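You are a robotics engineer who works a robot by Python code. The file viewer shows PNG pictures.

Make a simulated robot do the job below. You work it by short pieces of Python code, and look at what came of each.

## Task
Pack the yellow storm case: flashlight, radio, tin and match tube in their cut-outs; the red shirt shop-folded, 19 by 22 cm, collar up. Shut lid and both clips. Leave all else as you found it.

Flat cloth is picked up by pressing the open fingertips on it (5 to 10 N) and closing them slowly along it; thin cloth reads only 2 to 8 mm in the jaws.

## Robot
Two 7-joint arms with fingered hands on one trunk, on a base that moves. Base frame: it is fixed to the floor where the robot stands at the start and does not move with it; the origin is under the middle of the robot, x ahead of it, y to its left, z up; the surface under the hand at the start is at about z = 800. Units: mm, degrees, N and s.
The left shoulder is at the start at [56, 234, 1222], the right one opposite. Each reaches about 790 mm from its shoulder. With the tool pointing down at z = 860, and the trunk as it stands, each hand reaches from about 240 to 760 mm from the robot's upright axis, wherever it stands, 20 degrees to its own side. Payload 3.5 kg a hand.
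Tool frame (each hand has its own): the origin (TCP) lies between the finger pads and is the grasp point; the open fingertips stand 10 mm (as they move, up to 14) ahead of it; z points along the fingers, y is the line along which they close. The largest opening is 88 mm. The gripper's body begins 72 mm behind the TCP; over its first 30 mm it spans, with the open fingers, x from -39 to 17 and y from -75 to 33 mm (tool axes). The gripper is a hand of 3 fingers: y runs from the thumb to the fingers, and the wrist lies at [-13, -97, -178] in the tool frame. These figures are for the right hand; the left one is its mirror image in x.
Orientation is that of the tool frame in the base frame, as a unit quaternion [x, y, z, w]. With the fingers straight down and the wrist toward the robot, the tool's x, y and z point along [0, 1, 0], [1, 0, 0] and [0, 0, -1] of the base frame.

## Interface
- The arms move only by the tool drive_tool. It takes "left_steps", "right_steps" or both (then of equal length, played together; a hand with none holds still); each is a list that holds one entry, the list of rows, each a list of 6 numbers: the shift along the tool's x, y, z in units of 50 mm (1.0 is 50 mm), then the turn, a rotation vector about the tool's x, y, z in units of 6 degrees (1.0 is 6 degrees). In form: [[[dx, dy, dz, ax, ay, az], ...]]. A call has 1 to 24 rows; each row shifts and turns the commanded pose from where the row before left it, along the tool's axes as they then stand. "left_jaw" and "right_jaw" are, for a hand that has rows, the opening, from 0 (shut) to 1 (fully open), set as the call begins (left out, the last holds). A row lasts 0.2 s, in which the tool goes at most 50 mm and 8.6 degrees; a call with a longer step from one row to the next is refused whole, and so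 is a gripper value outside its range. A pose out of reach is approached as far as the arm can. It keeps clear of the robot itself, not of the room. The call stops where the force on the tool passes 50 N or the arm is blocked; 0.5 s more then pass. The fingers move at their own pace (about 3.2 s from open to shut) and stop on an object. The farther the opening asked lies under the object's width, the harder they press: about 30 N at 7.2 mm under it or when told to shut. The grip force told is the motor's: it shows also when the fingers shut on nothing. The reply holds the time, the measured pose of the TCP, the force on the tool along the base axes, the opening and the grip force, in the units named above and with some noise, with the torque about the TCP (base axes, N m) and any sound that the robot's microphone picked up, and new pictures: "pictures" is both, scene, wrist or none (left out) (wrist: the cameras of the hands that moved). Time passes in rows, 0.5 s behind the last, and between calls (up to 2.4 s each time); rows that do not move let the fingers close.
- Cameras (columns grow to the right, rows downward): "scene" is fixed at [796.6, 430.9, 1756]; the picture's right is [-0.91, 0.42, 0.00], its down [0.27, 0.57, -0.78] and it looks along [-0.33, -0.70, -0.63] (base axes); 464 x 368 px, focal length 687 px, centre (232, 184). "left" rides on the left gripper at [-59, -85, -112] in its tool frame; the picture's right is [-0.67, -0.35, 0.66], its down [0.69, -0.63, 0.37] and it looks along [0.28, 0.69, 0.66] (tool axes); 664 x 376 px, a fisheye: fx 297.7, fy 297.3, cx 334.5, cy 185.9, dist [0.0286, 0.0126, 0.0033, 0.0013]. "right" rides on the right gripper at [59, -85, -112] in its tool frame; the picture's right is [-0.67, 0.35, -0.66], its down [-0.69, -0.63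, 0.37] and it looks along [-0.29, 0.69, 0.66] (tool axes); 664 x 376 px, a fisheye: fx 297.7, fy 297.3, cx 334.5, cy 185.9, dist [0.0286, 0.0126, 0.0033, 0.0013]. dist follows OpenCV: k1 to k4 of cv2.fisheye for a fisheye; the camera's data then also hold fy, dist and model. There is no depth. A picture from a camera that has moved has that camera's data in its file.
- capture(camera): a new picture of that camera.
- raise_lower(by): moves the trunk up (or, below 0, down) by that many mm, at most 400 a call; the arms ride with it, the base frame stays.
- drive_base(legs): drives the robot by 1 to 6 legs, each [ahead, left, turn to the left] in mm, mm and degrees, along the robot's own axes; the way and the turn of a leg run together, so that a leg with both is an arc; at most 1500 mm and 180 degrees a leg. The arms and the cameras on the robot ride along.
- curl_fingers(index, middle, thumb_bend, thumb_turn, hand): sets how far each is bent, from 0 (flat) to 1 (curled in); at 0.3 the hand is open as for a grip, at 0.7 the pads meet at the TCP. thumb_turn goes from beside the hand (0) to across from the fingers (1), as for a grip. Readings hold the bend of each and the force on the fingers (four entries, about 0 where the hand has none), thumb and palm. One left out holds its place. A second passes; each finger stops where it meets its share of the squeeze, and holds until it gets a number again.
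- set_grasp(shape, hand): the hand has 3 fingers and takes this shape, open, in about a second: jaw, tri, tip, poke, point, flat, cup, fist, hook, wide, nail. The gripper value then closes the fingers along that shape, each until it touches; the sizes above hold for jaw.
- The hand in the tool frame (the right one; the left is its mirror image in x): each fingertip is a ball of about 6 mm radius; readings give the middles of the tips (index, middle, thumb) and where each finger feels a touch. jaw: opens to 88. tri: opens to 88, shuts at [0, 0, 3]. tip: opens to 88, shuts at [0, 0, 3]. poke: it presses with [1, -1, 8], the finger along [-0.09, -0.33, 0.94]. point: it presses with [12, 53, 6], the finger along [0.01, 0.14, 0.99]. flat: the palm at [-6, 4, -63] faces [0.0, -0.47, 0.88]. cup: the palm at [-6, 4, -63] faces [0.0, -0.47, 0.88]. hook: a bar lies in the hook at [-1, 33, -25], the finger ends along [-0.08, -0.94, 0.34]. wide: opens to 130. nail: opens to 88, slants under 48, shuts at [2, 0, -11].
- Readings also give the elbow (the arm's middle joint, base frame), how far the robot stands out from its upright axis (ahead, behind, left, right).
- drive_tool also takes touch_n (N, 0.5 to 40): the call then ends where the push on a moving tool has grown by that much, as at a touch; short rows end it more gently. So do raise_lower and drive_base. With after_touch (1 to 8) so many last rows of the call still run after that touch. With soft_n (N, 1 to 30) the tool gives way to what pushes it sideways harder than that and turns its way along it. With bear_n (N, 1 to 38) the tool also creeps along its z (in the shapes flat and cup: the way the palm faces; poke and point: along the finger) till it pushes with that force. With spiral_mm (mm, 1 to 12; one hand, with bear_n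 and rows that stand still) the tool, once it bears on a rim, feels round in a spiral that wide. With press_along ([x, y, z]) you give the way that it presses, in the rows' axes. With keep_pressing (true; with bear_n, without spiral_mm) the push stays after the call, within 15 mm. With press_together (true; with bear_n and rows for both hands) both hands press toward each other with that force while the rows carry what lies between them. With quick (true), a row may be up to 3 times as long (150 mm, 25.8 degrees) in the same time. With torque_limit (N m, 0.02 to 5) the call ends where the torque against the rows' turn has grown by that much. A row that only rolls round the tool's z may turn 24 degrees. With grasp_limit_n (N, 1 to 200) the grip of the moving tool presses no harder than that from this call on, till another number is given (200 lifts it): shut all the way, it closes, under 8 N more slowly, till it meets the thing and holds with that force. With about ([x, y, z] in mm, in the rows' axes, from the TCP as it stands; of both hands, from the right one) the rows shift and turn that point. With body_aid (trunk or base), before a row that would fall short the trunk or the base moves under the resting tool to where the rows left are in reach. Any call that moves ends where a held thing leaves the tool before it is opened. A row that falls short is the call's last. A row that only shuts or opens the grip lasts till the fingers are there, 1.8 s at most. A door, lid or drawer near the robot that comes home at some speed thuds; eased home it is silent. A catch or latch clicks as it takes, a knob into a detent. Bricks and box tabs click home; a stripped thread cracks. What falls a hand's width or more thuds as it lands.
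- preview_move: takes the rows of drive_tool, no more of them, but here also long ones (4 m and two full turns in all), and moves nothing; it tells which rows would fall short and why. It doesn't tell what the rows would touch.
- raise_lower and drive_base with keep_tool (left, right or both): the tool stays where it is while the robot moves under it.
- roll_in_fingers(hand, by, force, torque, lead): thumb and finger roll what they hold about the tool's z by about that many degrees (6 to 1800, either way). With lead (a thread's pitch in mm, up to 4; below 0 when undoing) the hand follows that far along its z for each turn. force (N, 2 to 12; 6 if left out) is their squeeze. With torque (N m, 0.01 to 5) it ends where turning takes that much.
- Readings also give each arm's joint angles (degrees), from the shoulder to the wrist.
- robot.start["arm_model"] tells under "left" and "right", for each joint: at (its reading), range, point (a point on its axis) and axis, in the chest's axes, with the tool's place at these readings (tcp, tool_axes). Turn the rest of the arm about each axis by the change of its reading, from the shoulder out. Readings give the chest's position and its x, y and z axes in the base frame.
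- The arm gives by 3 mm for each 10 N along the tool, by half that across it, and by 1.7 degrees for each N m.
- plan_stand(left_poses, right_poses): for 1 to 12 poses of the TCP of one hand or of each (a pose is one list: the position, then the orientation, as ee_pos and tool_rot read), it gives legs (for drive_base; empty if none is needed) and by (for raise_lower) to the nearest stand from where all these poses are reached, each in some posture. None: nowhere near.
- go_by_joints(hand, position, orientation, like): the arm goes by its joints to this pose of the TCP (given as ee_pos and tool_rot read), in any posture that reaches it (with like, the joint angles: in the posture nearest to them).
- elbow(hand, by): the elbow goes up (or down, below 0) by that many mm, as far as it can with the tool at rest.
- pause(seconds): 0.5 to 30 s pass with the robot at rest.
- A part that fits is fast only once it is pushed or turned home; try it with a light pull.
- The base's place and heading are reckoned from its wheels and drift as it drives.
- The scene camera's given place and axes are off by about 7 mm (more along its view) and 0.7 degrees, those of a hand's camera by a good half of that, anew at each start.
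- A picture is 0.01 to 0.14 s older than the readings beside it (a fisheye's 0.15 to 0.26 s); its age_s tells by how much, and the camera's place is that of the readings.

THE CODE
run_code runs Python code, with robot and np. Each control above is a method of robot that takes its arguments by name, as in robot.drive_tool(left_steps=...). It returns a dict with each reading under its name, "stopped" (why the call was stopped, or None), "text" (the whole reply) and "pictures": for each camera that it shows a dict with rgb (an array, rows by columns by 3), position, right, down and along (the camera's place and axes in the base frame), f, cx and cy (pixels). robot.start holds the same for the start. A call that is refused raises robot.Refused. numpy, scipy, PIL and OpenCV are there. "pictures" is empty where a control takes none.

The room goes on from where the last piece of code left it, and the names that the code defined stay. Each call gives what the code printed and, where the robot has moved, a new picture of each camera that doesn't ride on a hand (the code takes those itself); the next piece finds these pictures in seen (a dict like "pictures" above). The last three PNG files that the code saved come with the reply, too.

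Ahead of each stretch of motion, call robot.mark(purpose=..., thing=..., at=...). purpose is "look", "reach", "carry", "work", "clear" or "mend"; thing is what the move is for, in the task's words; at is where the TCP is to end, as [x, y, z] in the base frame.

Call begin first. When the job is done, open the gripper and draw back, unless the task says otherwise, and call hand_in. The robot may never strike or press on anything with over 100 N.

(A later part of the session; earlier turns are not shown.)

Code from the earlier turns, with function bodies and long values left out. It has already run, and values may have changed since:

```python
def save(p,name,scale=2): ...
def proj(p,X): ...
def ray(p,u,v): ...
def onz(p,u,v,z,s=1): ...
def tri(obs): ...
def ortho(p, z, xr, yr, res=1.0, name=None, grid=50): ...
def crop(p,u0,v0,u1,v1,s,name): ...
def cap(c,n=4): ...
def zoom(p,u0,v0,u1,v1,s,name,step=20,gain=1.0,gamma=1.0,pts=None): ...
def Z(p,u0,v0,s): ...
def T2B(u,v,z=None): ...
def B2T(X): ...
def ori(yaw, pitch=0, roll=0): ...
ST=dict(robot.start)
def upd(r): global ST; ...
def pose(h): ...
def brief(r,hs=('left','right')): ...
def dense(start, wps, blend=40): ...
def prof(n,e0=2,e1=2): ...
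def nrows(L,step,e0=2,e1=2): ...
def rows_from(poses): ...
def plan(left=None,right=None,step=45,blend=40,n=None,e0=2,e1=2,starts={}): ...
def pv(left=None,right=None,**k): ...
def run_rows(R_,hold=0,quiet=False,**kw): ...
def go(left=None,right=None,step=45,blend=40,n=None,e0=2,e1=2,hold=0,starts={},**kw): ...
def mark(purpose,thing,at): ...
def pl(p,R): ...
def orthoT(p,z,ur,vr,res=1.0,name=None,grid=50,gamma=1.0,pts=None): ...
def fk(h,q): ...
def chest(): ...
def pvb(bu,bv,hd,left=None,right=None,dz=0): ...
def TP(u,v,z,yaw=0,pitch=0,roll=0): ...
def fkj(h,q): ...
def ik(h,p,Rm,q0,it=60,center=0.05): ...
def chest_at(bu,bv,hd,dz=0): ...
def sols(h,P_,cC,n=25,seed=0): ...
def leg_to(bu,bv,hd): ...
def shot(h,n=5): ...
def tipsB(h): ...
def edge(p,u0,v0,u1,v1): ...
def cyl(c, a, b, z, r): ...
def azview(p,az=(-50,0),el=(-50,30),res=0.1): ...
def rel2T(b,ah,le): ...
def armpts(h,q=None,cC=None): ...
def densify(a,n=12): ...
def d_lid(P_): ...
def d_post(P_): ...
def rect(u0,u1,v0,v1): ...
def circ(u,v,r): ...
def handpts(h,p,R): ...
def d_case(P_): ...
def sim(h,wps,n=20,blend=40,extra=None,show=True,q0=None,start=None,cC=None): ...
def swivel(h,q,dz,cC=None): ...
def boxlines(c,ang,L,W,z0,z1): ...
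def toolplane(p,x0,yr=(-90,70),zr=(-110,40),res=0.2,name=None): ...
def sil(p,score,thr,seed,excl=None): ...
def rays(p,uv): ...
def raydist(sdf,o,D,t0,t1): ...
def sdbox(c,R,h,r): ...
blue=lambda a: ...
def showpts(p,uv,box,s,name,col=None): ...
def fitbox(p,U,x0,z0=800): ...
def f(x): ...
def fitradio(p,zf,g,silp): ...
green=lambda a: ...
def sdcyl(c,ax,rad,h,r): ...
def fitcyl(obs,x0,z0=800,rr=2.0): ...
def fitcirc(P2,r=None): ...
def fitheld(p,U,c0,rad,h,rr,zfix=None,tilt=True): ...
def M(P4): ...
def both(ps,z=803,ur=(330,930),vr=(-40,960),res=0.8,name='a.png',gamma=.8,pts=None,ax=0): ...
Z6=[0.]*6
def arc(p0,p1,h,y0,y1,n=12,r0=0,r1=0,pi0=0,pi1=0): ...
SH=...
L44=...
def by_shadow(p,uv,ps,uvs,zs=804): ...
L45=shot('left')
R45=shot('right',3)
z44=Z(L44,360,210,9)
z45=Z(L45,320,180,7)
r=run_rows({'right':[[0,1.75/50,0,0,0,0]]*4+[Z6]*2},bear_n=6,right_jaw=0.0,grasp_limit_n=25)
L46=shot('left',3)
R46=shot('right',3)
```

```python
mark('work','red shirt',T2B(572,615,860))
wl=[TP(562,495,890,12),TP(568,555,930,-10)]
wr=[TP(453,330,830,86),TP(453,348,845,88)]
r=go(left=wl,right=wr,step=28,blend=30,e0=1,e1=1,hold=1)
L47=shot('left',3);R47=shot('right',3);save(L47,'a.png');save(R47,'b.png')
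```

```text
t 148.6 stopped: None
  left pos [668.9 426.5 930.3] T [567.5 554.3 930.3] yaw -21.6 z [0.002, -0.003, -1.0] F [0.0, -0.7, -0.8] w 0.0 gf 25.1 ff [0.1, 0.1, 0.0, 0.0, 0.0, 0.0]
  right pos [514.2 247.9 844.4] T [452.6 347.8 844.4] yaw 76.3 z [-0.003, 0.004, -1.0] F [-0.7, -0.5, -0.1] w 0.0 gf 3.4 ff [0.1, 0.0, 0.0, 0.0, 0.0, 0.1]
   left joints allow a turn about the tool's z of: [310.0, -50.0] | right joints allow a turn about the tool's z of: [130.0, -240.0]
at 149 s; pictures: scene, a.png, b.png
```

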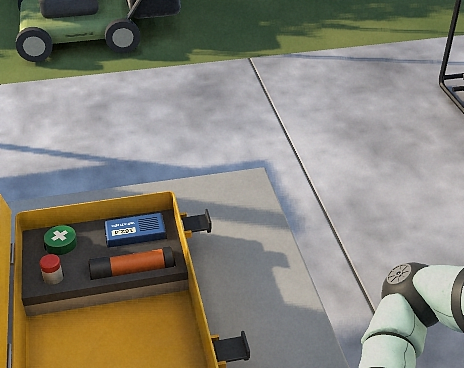

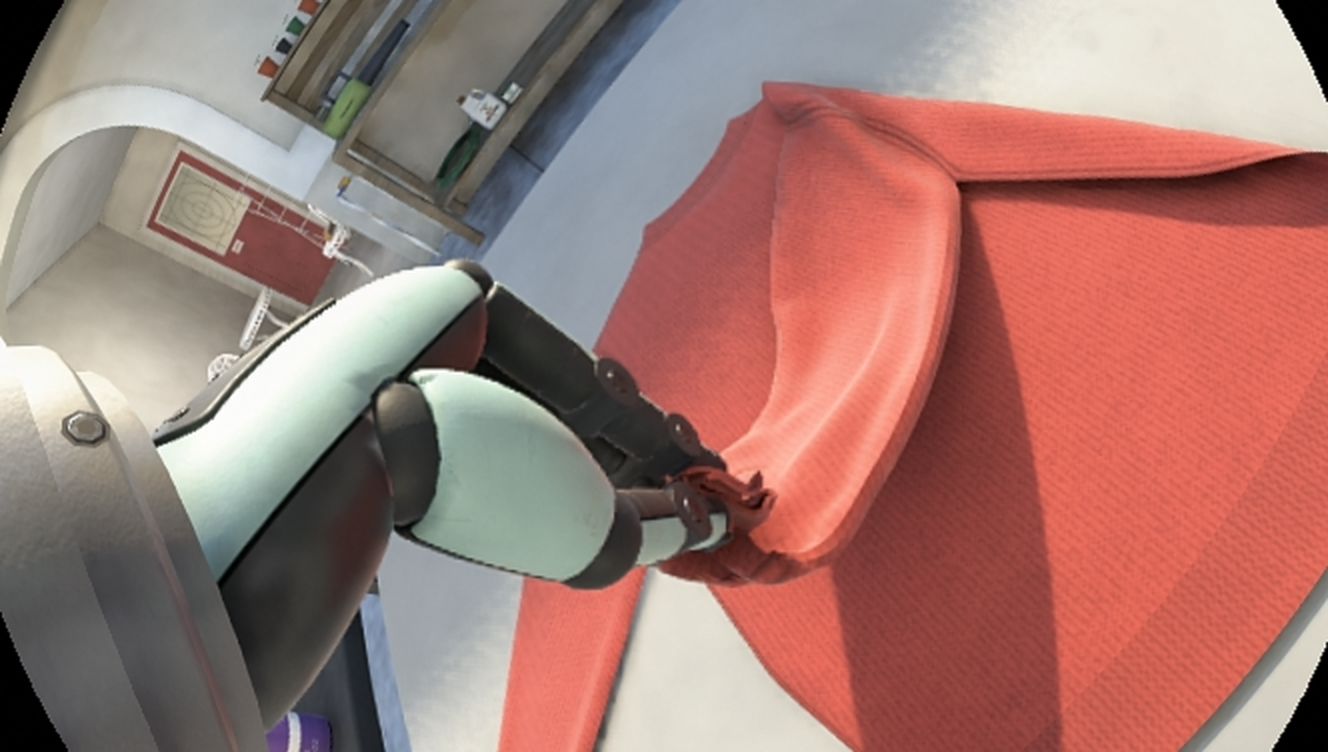

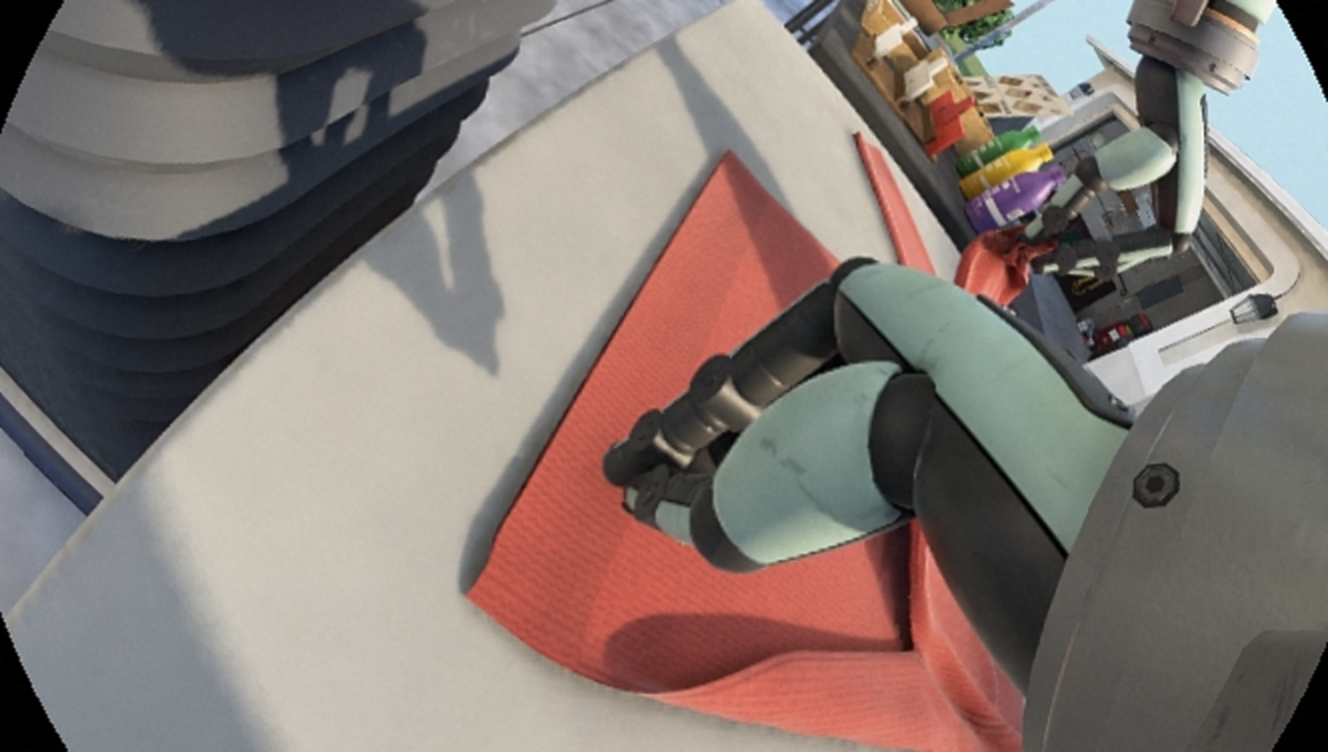

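```python
LINES=[SH,[(430,361.5),(860,361.5)],[(430,551.5),(860,551.5)]]
both([L47,R47],z=806,ur=(400,880),vr=(260,640),res=0.5,pts=LINES,ax=1,gamma=.8)
for nm,o in [('armpit',[(L47,960,182,2),(R47,914,651,2)]),('kink',[(L47,1215,174,2),(R47,785,654,2)])]:
    X,e=tri(o);print(nm,B2T(X),e)
```

```text
armpit [647.8 393.7 810.6] [0.6, 0.6]
kink [539.9 345.1 819.4] [2.6, 2.6]
at 149 s; pictures: a.png
```

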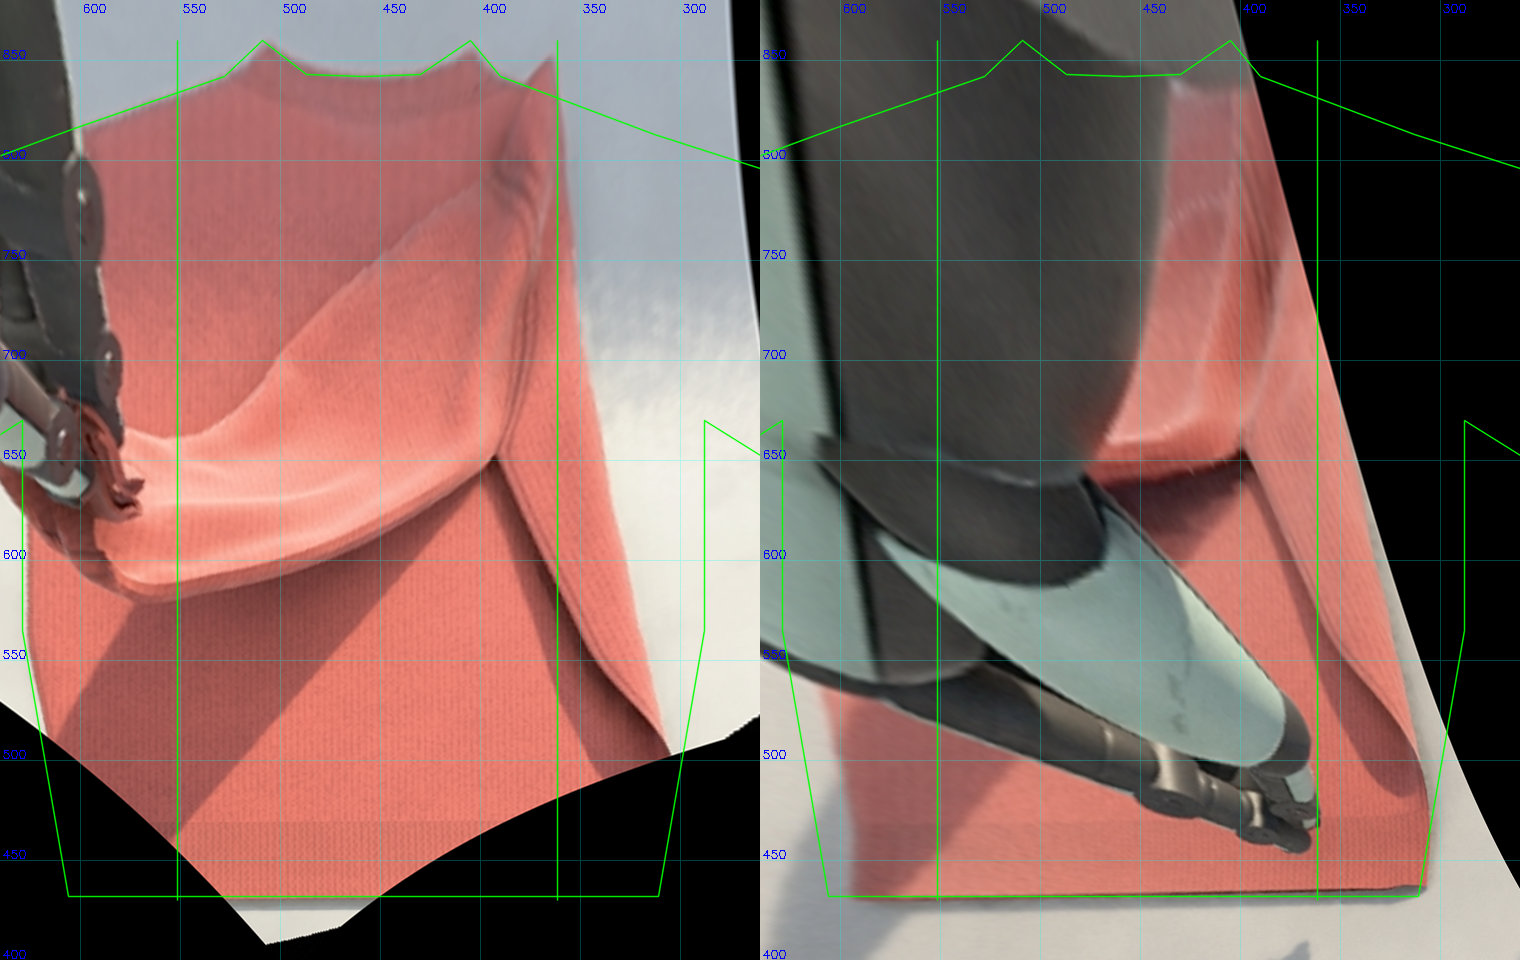

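```python
mark('work','red shirt',T2B(602,594,925))
r=go(left=[TP(602,594,925,-22)],right=[TP(450,320,872,70)],step=14,e0=1,e1=1,hold=1,right_jaw=0.35)
L48=shot('left',3);R48=shot('right',3);save(L48,'b.png');save(R48,'c.png')
both([L48,R48],z=806,ur=(400,880),vr=(260,640),res=0.5,pts=LINES,ax=1,gamma=.8)
```

```text
t 151.1 stopped: None
  left pos [711.2 458.8 924.7] T [602.3 594.5 924.7] yaw -33.8 z [-0.0, 0.004, -1.0] F [-0.9, -1.0, 0.4] w 0.0 gf 25.2 ff [0.1, 0.0, 0.0, 0.0, 0.1, 0.1]
  right pos [506.1 221.5 872.1] T [450.1 320.3 872.1] yaw 58.1 z [0.001, -0.002, -1.0] F [-0.9, 0.2, 1.1] w 30.8 gf 0.0 ff [0.1, 0.0, 0.1, 0.0, 0.1, 0.0]
   left joints allow a turn about the tool's z of: [290.0, -80.0] | right joints allow a turn about the tool's z of: [120.0, -260.0]
at 152 s; pictures: scene, b.png, c.png, a.png
```

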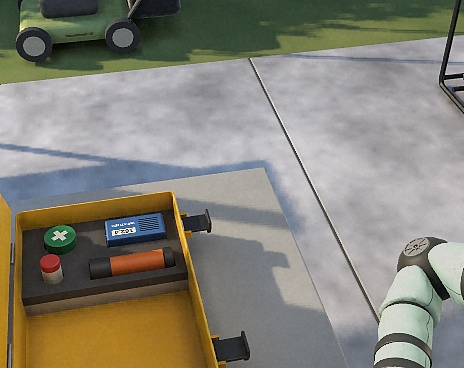

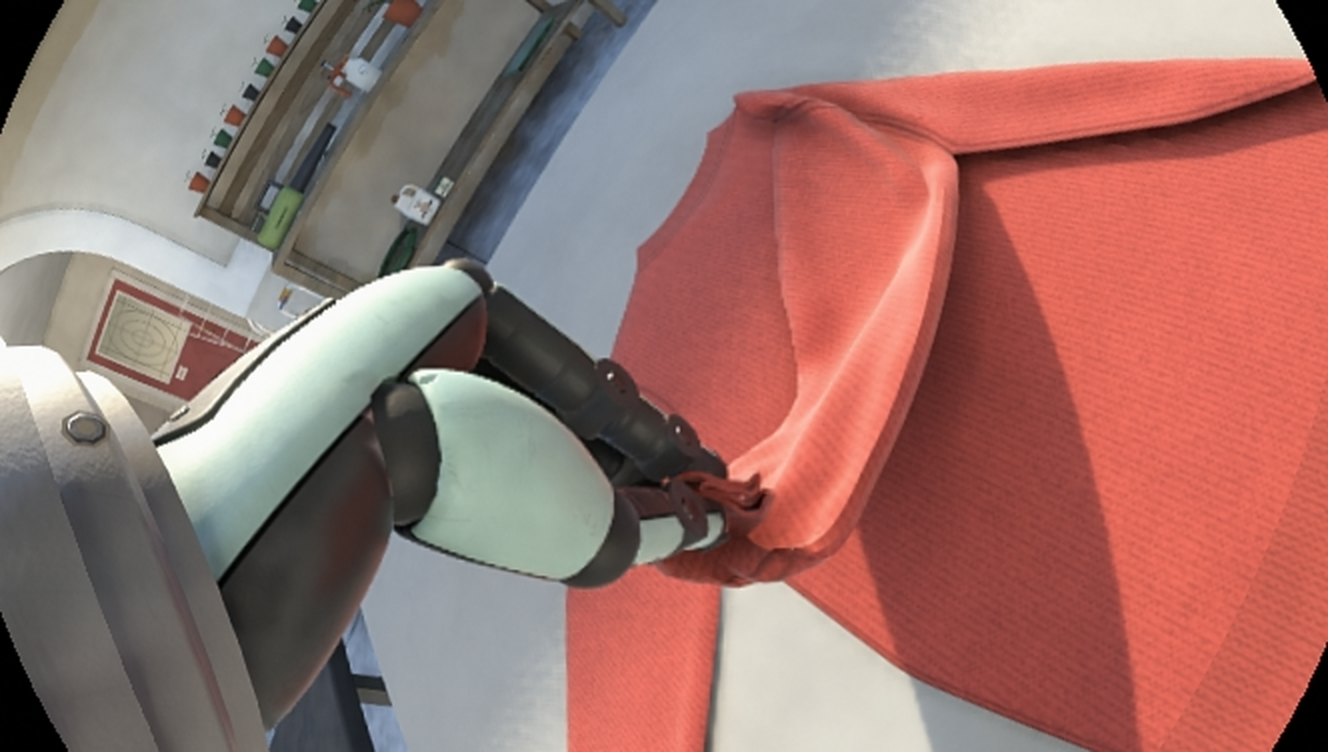

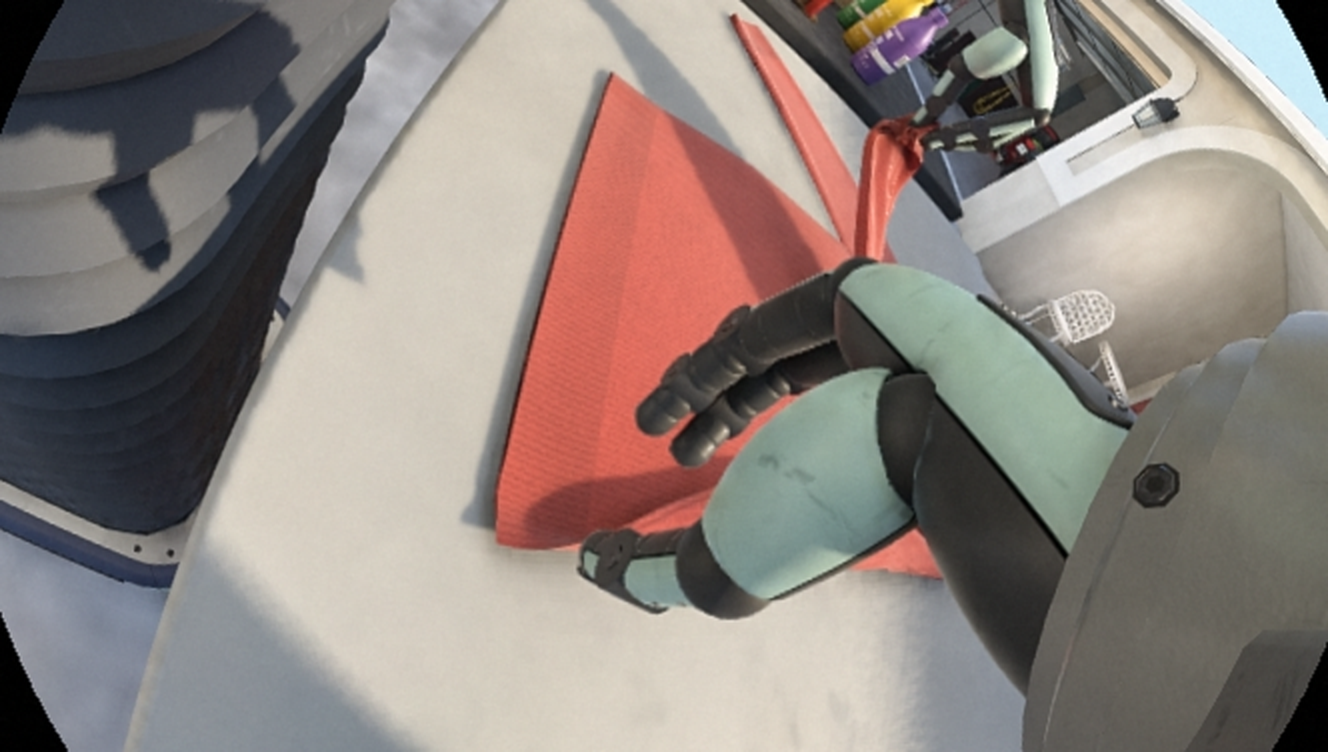

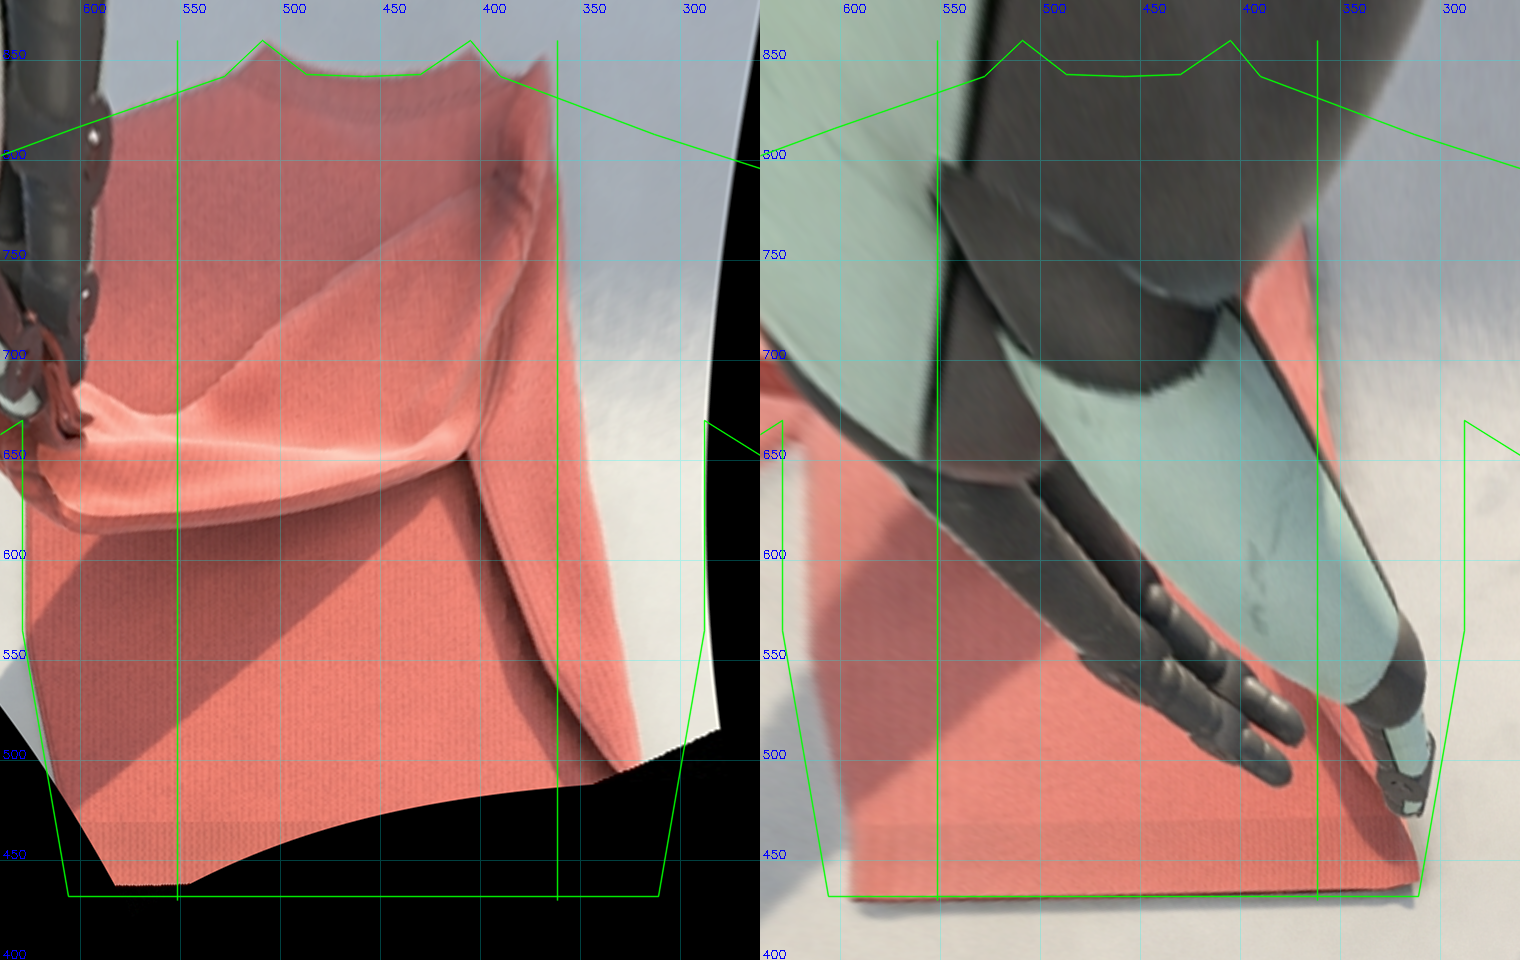

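```python
pl=cap('left',3); pr=cap('right',3)
save(pl,'l.png'); save(pr,'r.png')
print(B2T(pose('left')[0]),B2T(pose('right')[0]))
```

```text
[602.3 594.5 924.7] [450.1 320.3 872.1]
at 153 s; pictures: l.png, r.png
```

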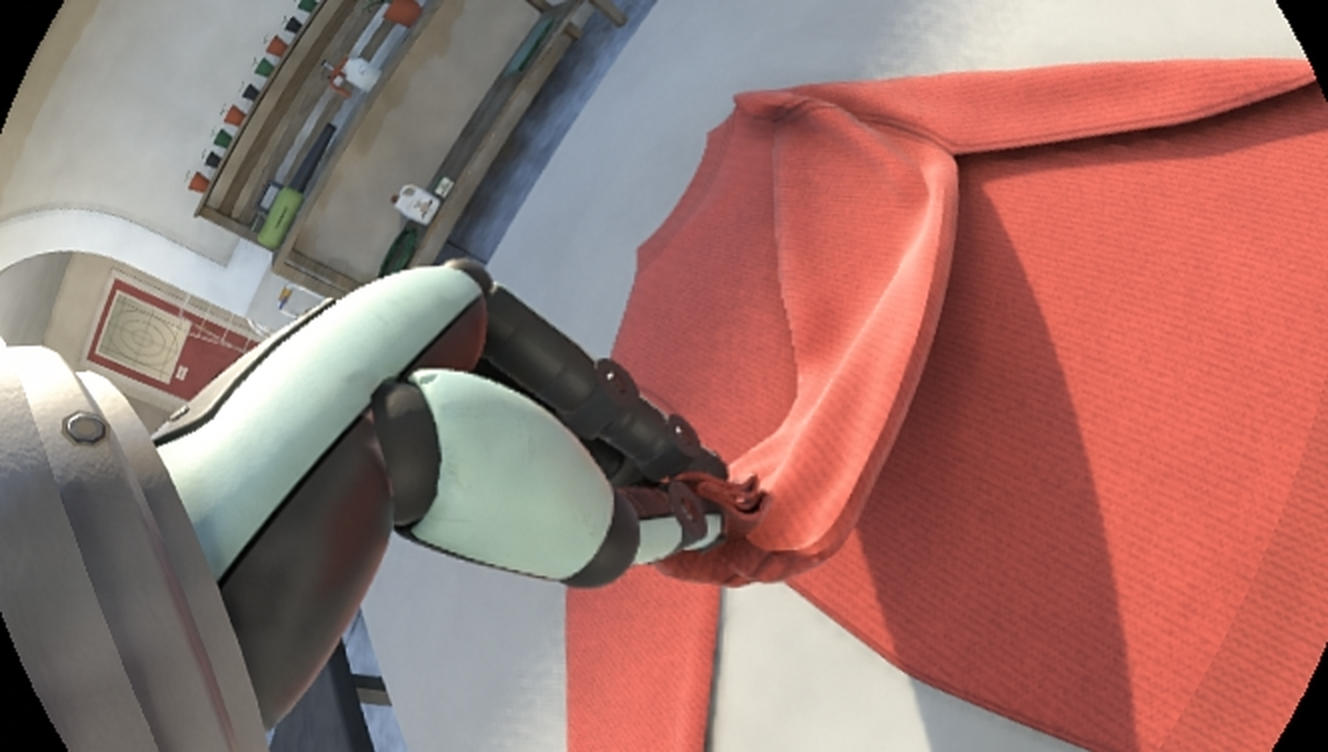

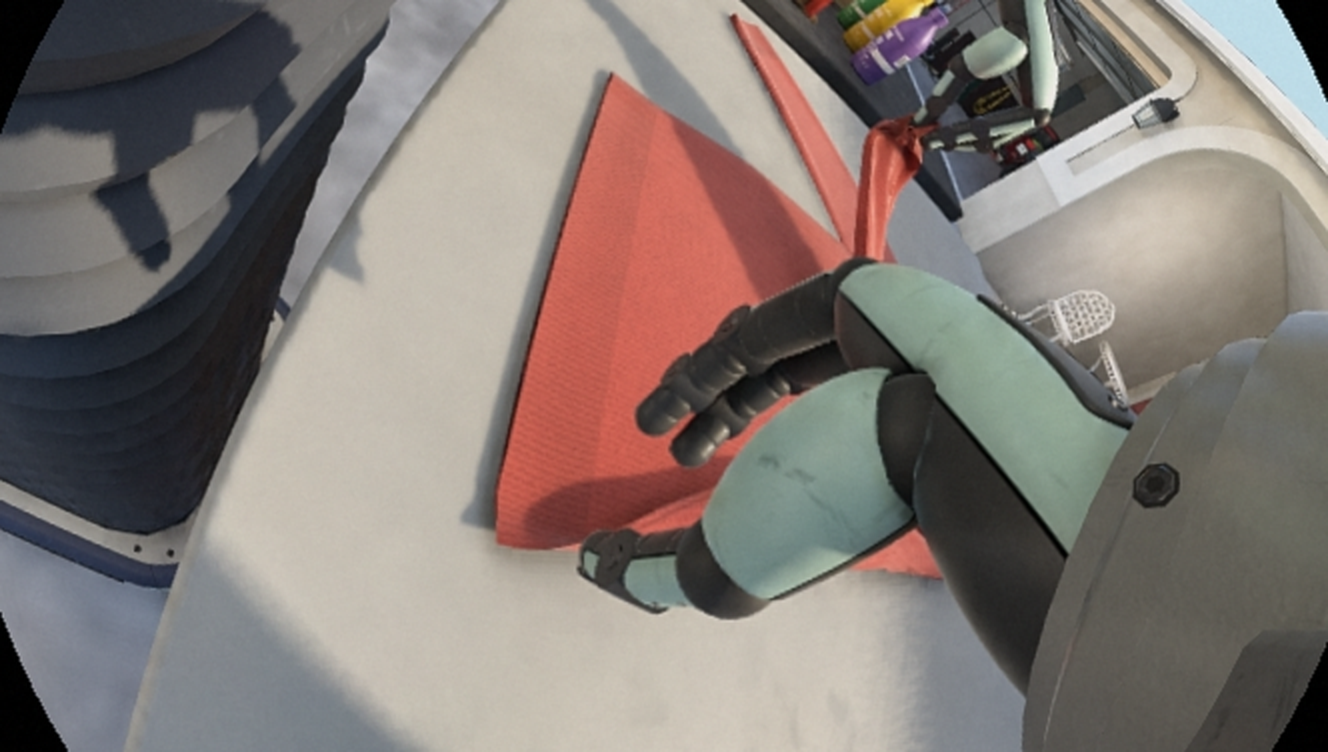

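```python
zoom(pr,220,180,420,330,6,'a.png',gamma=.8)
zoom(pl,440,0,664,120,6,'b.png',gamma=.8)
both([pl,pr],803,(380,900),(250,700),0.7,'c.png',pts=LINES,ax=1)
print(ST['right_fingertips'], [B2T(x) for x in ST['right_fingertips']])
print(B2T(pr['position']),B2T(pl['position']))
```

```text
[[5.1, 22.6, 4.6], [-8.7, 22.0, 3.0], [-0.4, -21.7, 2.8]] [array([ 0.4, 23.2,  4.6]), array([-13. ,  19.8,   3. ]), array([  4. , -21.3,   2.8])]
[365.3 260.6 983.9] [ 501.3  570.6 1035.5]
at 153 s; pictures: a.png, b.png, c.png
```

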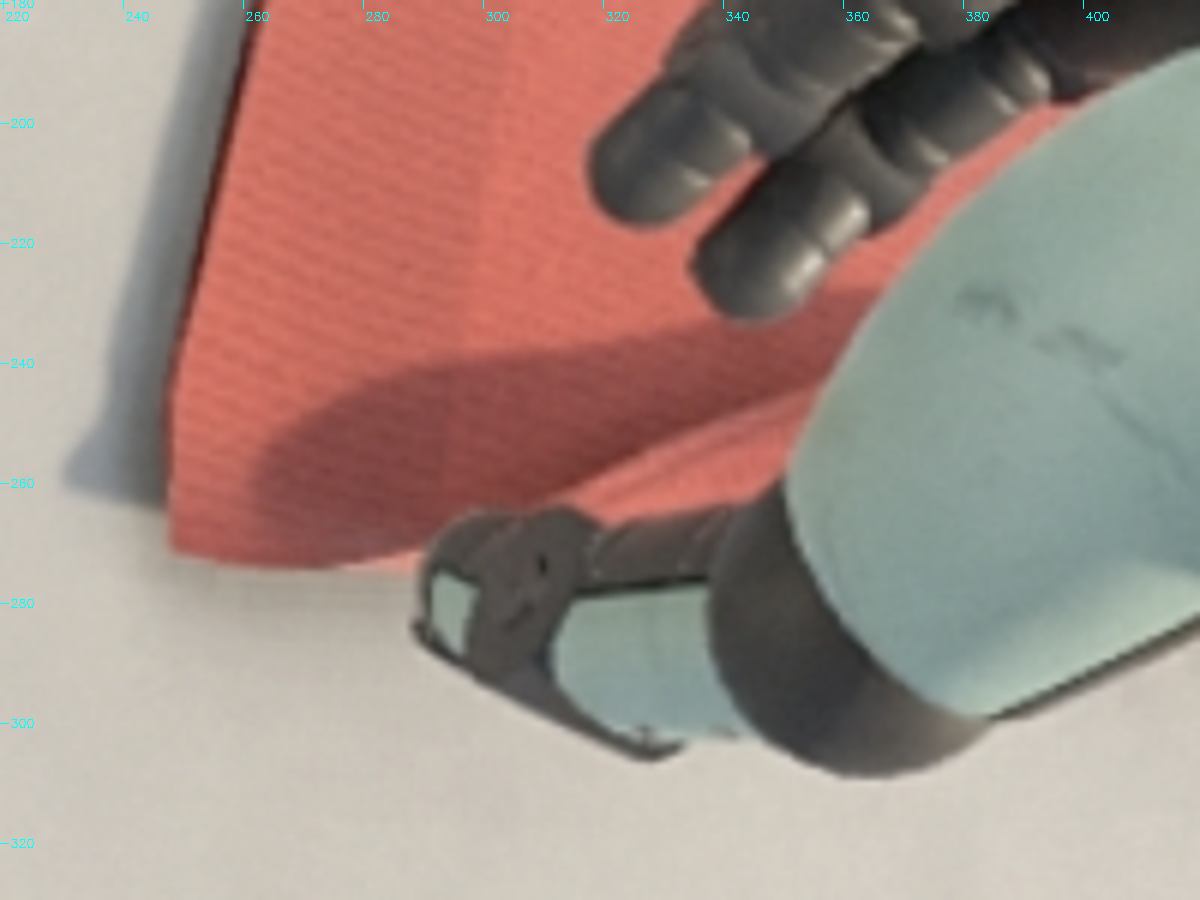

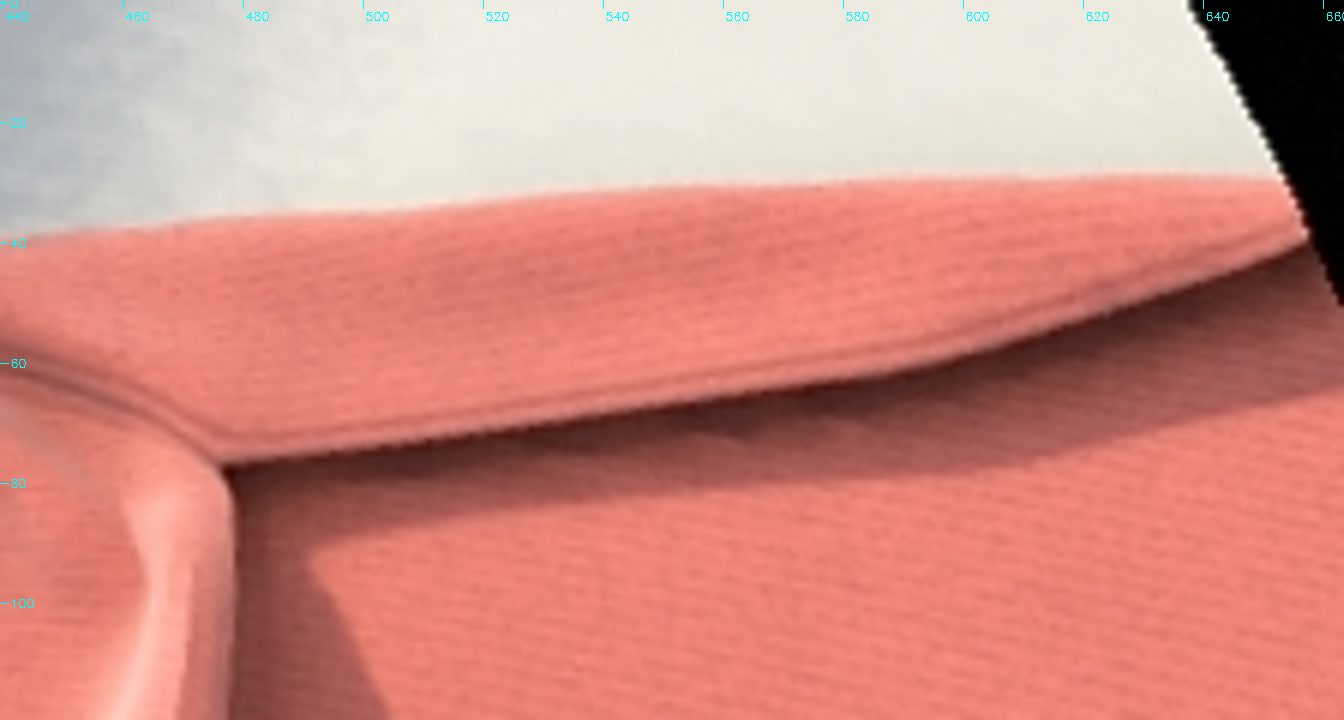

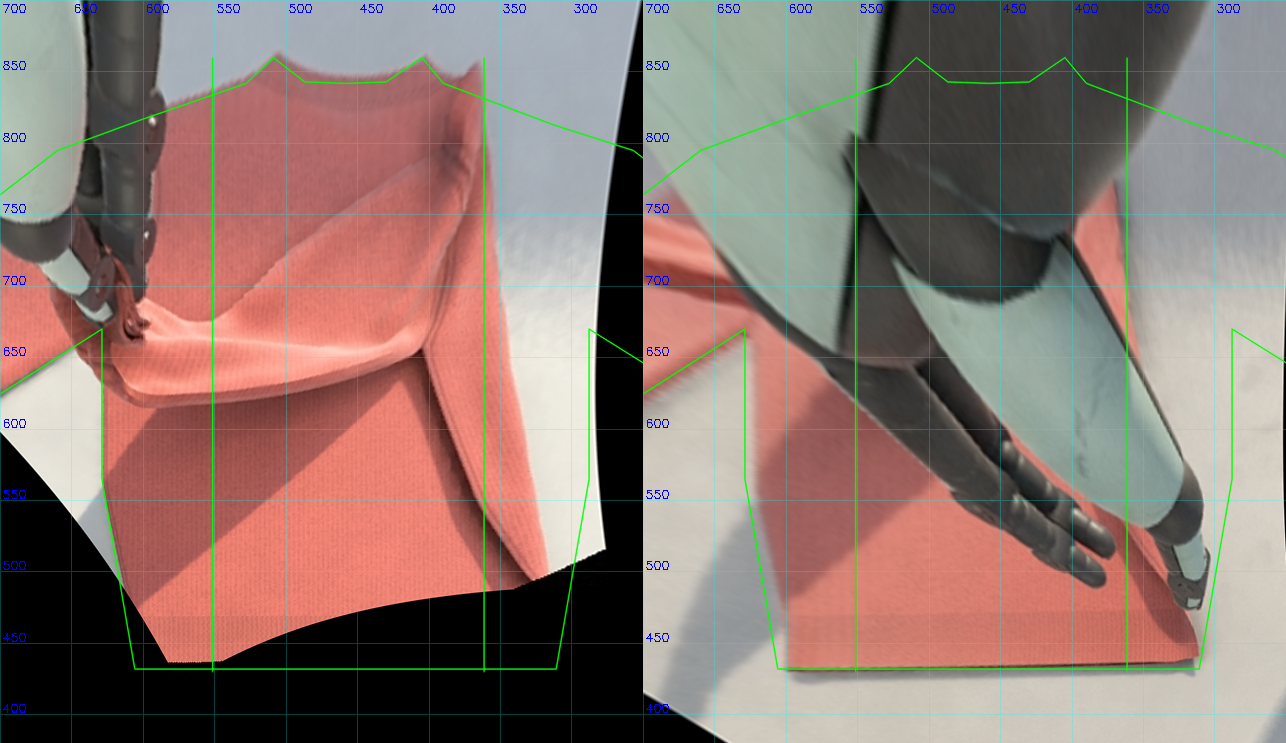

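```python
zoom(pr,130,70,260,200,6,'a.png',gamma=1)
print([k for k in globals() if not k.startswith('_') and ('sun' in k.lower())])
p,R=pose('right')
for t in ST['right_fingertips']: print(B2T(p+R.apply(t)))
print(B2T(onz(pr,180,140,800)),B2T(onz(pr,166,134,800)))
for uv in [(248,271),(265,274),(287,271),(313,263),(340,248),(353,243)]:
    print(uv,[B2T(onz(pr,*uv,z))[:2].round(0).tolist() for z in (803,810,820,830)])
for uv in [(230,258),(262,262),(266,252),(275,247),(300,239),(330,234),(360,228)]:
    print('sh',uv,B2T(onz(pr,*uv,803))[:2].round(0))
```

```text
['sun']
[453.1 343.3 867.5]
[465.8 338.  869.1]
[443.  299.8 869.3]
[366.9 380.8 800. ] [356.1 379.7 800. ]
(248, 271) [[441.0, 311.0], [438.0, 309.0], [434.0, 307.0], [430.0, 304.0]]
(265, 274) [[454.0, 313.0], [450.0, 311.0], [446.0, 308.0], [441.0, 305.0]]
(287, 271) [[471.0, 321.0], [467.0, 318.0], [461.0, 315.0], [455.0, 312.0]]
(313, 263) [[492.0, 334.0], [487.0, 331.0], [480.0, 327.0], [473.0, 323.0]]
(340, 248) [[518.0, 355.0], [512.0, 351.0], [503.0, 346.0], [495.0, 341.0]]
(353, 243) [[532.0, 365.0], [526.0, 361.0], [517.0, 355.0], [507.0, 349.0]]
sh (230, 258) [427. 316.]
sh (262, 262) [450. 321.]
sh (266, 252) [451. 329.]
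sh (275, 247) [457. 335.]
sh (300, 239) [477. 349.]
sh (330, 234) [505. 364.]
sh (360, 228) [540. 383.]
at 153 s; pictures: a.png
```

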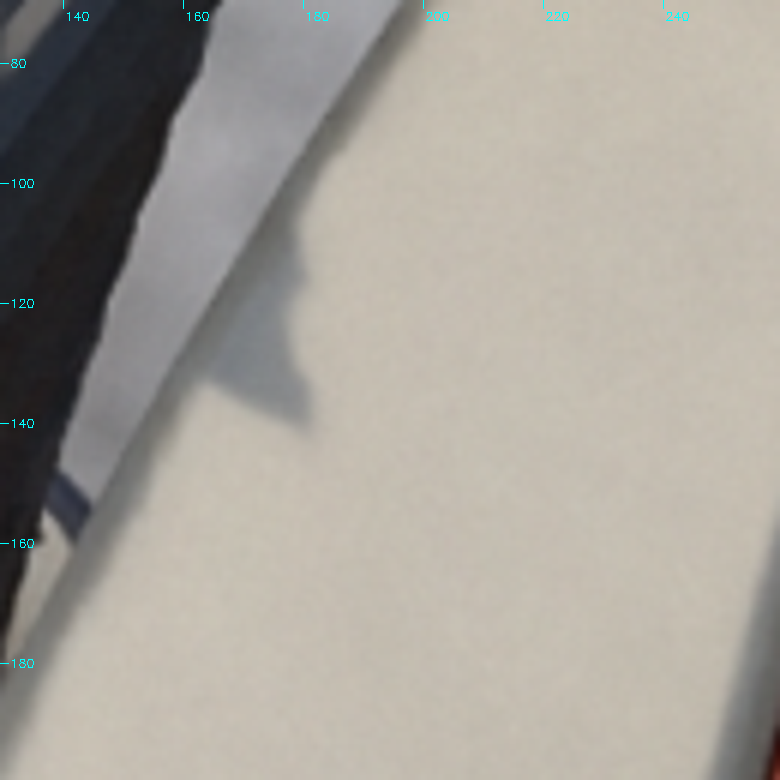

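```python
mark('reach','red shirt (right hem corner)',T2B(463,319,811))
r=go(right=[TP(463,319,819,70)],step=25,e0=1,e1=1)
r=go(right=[TP(463,319,808,70)],step=3,e0=0,e1=0,touch_n=5)
pr=shot('right',2);zoom(pr,220,160,440,330,5,'a.png',gamma=.8)
```

```text
t 153.8 stopped: None
  right pos [518.1 217.5 819.2] T [462.7 318.9 819.2] yaw 58.2 z [0.001, -0.002, -1.0] F [-0.2, -0.5, 0.7] w 30.8 gf 0.0 ff [0.0, 0.0, 0.0, 0.0, 0.0, 0.0]
   right joints allow a turn about the tool's z of: [110.0, -240.0]
t 155.2 stopped: stopped in row 4 (right hand): the force on the tool changed by as much as was asked; the commanded pose now lies on the row's line, as far along as the tool got
  right pos [519.1 217.9 811.6] T [463.6 319.4 811.6] yaw 58.2 z [0.002, -0.001, -1.0] F [-1.5, -0.4, 2.1] w 30.0 gf 0.0 ff [0.0, 0.0, 0.1, 0.0, 0.0, 0.0]
   right joints allow a turn about the tool's z of: [110.0, -250.0] | stopped in row 4 (right hand): the force on the tool changed by as much as was asked; the commanded pose now lies on the row's line, as far along as the tool got
at 156 s; pictures: scene, a.png
```

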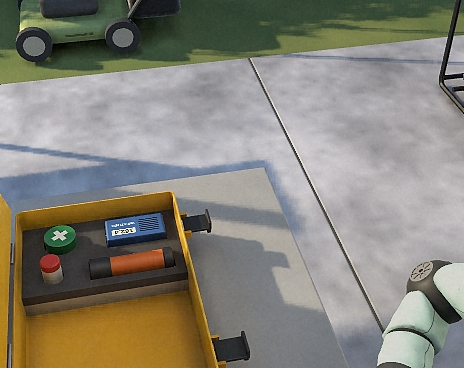

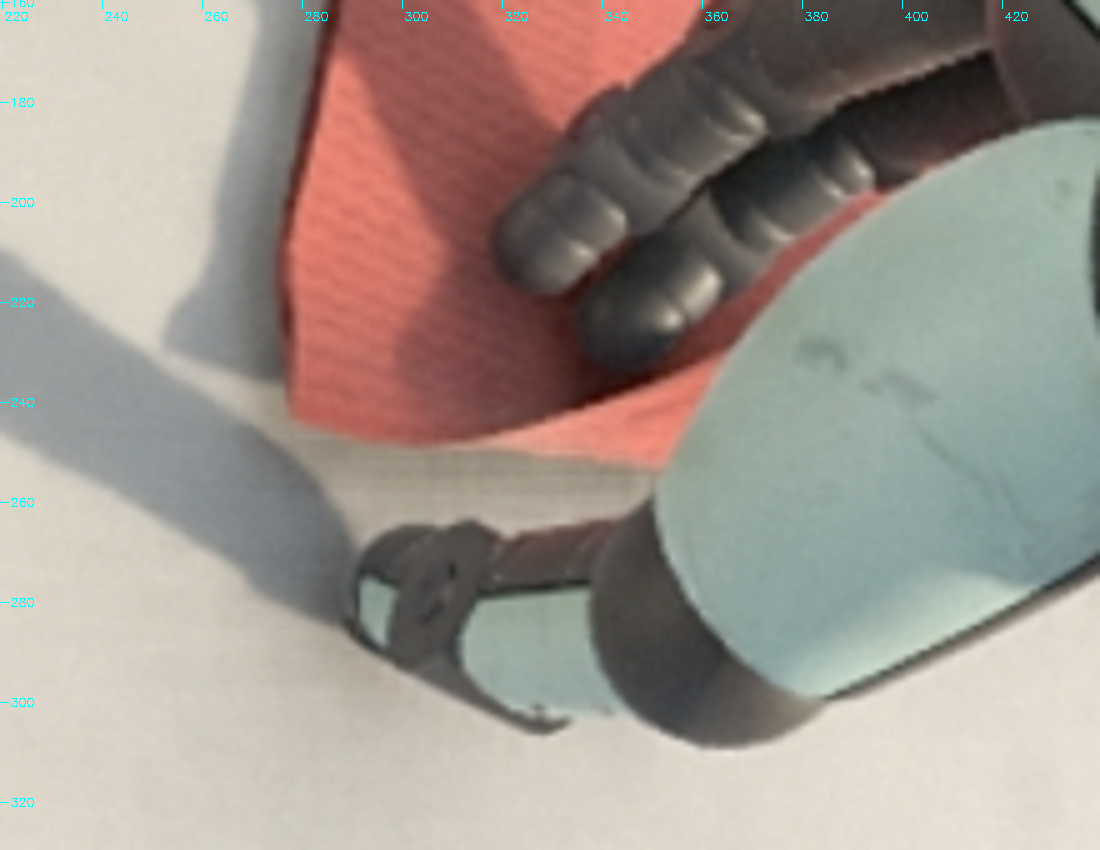

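```python
r=run_rows({'right':[Z6]*8},right_jaw=0,grasp_limit_n=25,bear_n=4)
pr=shot('right',2);zoom(pr,220,160,440,330,5,'a.png',gamma=.8)
print(ST['right_fingertips'])
```

```text
t 160.9 stopped: None
  right pos [518.8 218.3 811.4] T [463.2 319.8 811.4] yaw 58.2 z [0.001, -0.002, -1.0] F [-1.1, -0.1, 3.7] w 0.0 gf 25.3 ff [0.0, 0.1, 0.0, 0.0, 0.0, 0.0]
   right joints allow a turn about the tool's z of: [110.0, -250.0]
[[5.0, -0.2, 3.3], [-11.3, 2.5, 3.5], [-2.6, -6.8, 3.6]]
at 161 s; pictures: scene, a.png
```

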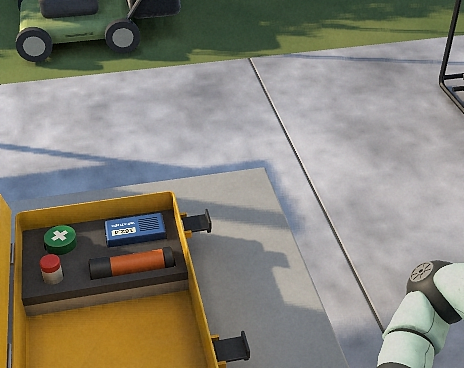

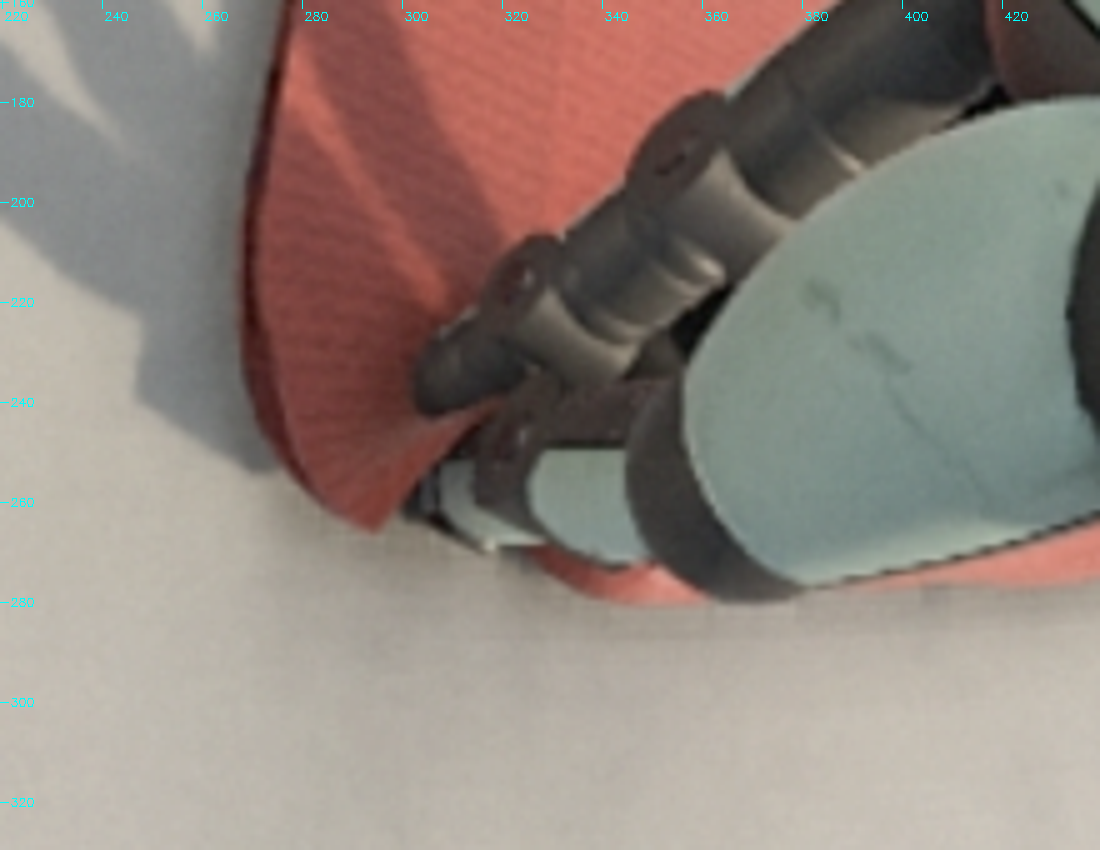

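```python
mark('work','red shirt (fold right side in)',T2B(462,385,832))
W=[TP(463,326,828,70,-3),TP(463,345,842,70,-8),TP(462,368,843,70,-14),TP(462,385,835,70,-20)]
r=pv(right=W)
if 'every row' in r['text']:
    r=go(right=W,step=12,blend=10,e0=1,e1=1,hold=1)
pl=shot('left',2); pr=shot('right',2)
save(pr,'r.png');save(pl,'l.png')
both([pl,pr],803,(380,900),(250,700),0.7,'c.png',pts=LINES,ax=1)
```

```text
every row is in reach
right fingertips at the last pose, as now bent (base frame): [[526.0, 283.0, 831.0], [541.0, 276.0, 829.0], [529.0, 274.0, 833.0]]
t 164.2 stopped: None
  right pos [530.5 281.1 833.3] T [461.8 383.6 833.3] yaw 58.3 z [-0.182, -0.288, -0.94] F [-1.6, -0.6, 2.1] w 0.0 gf 25.4 ff [0.0, 0.0, 0.0, 0.0, 0.0, 0.1]
   right joints allow a turn about the tool's z of: [110.0, -270.0]
at 164 s; pictures: scene, r.png, l.png, c.png
```

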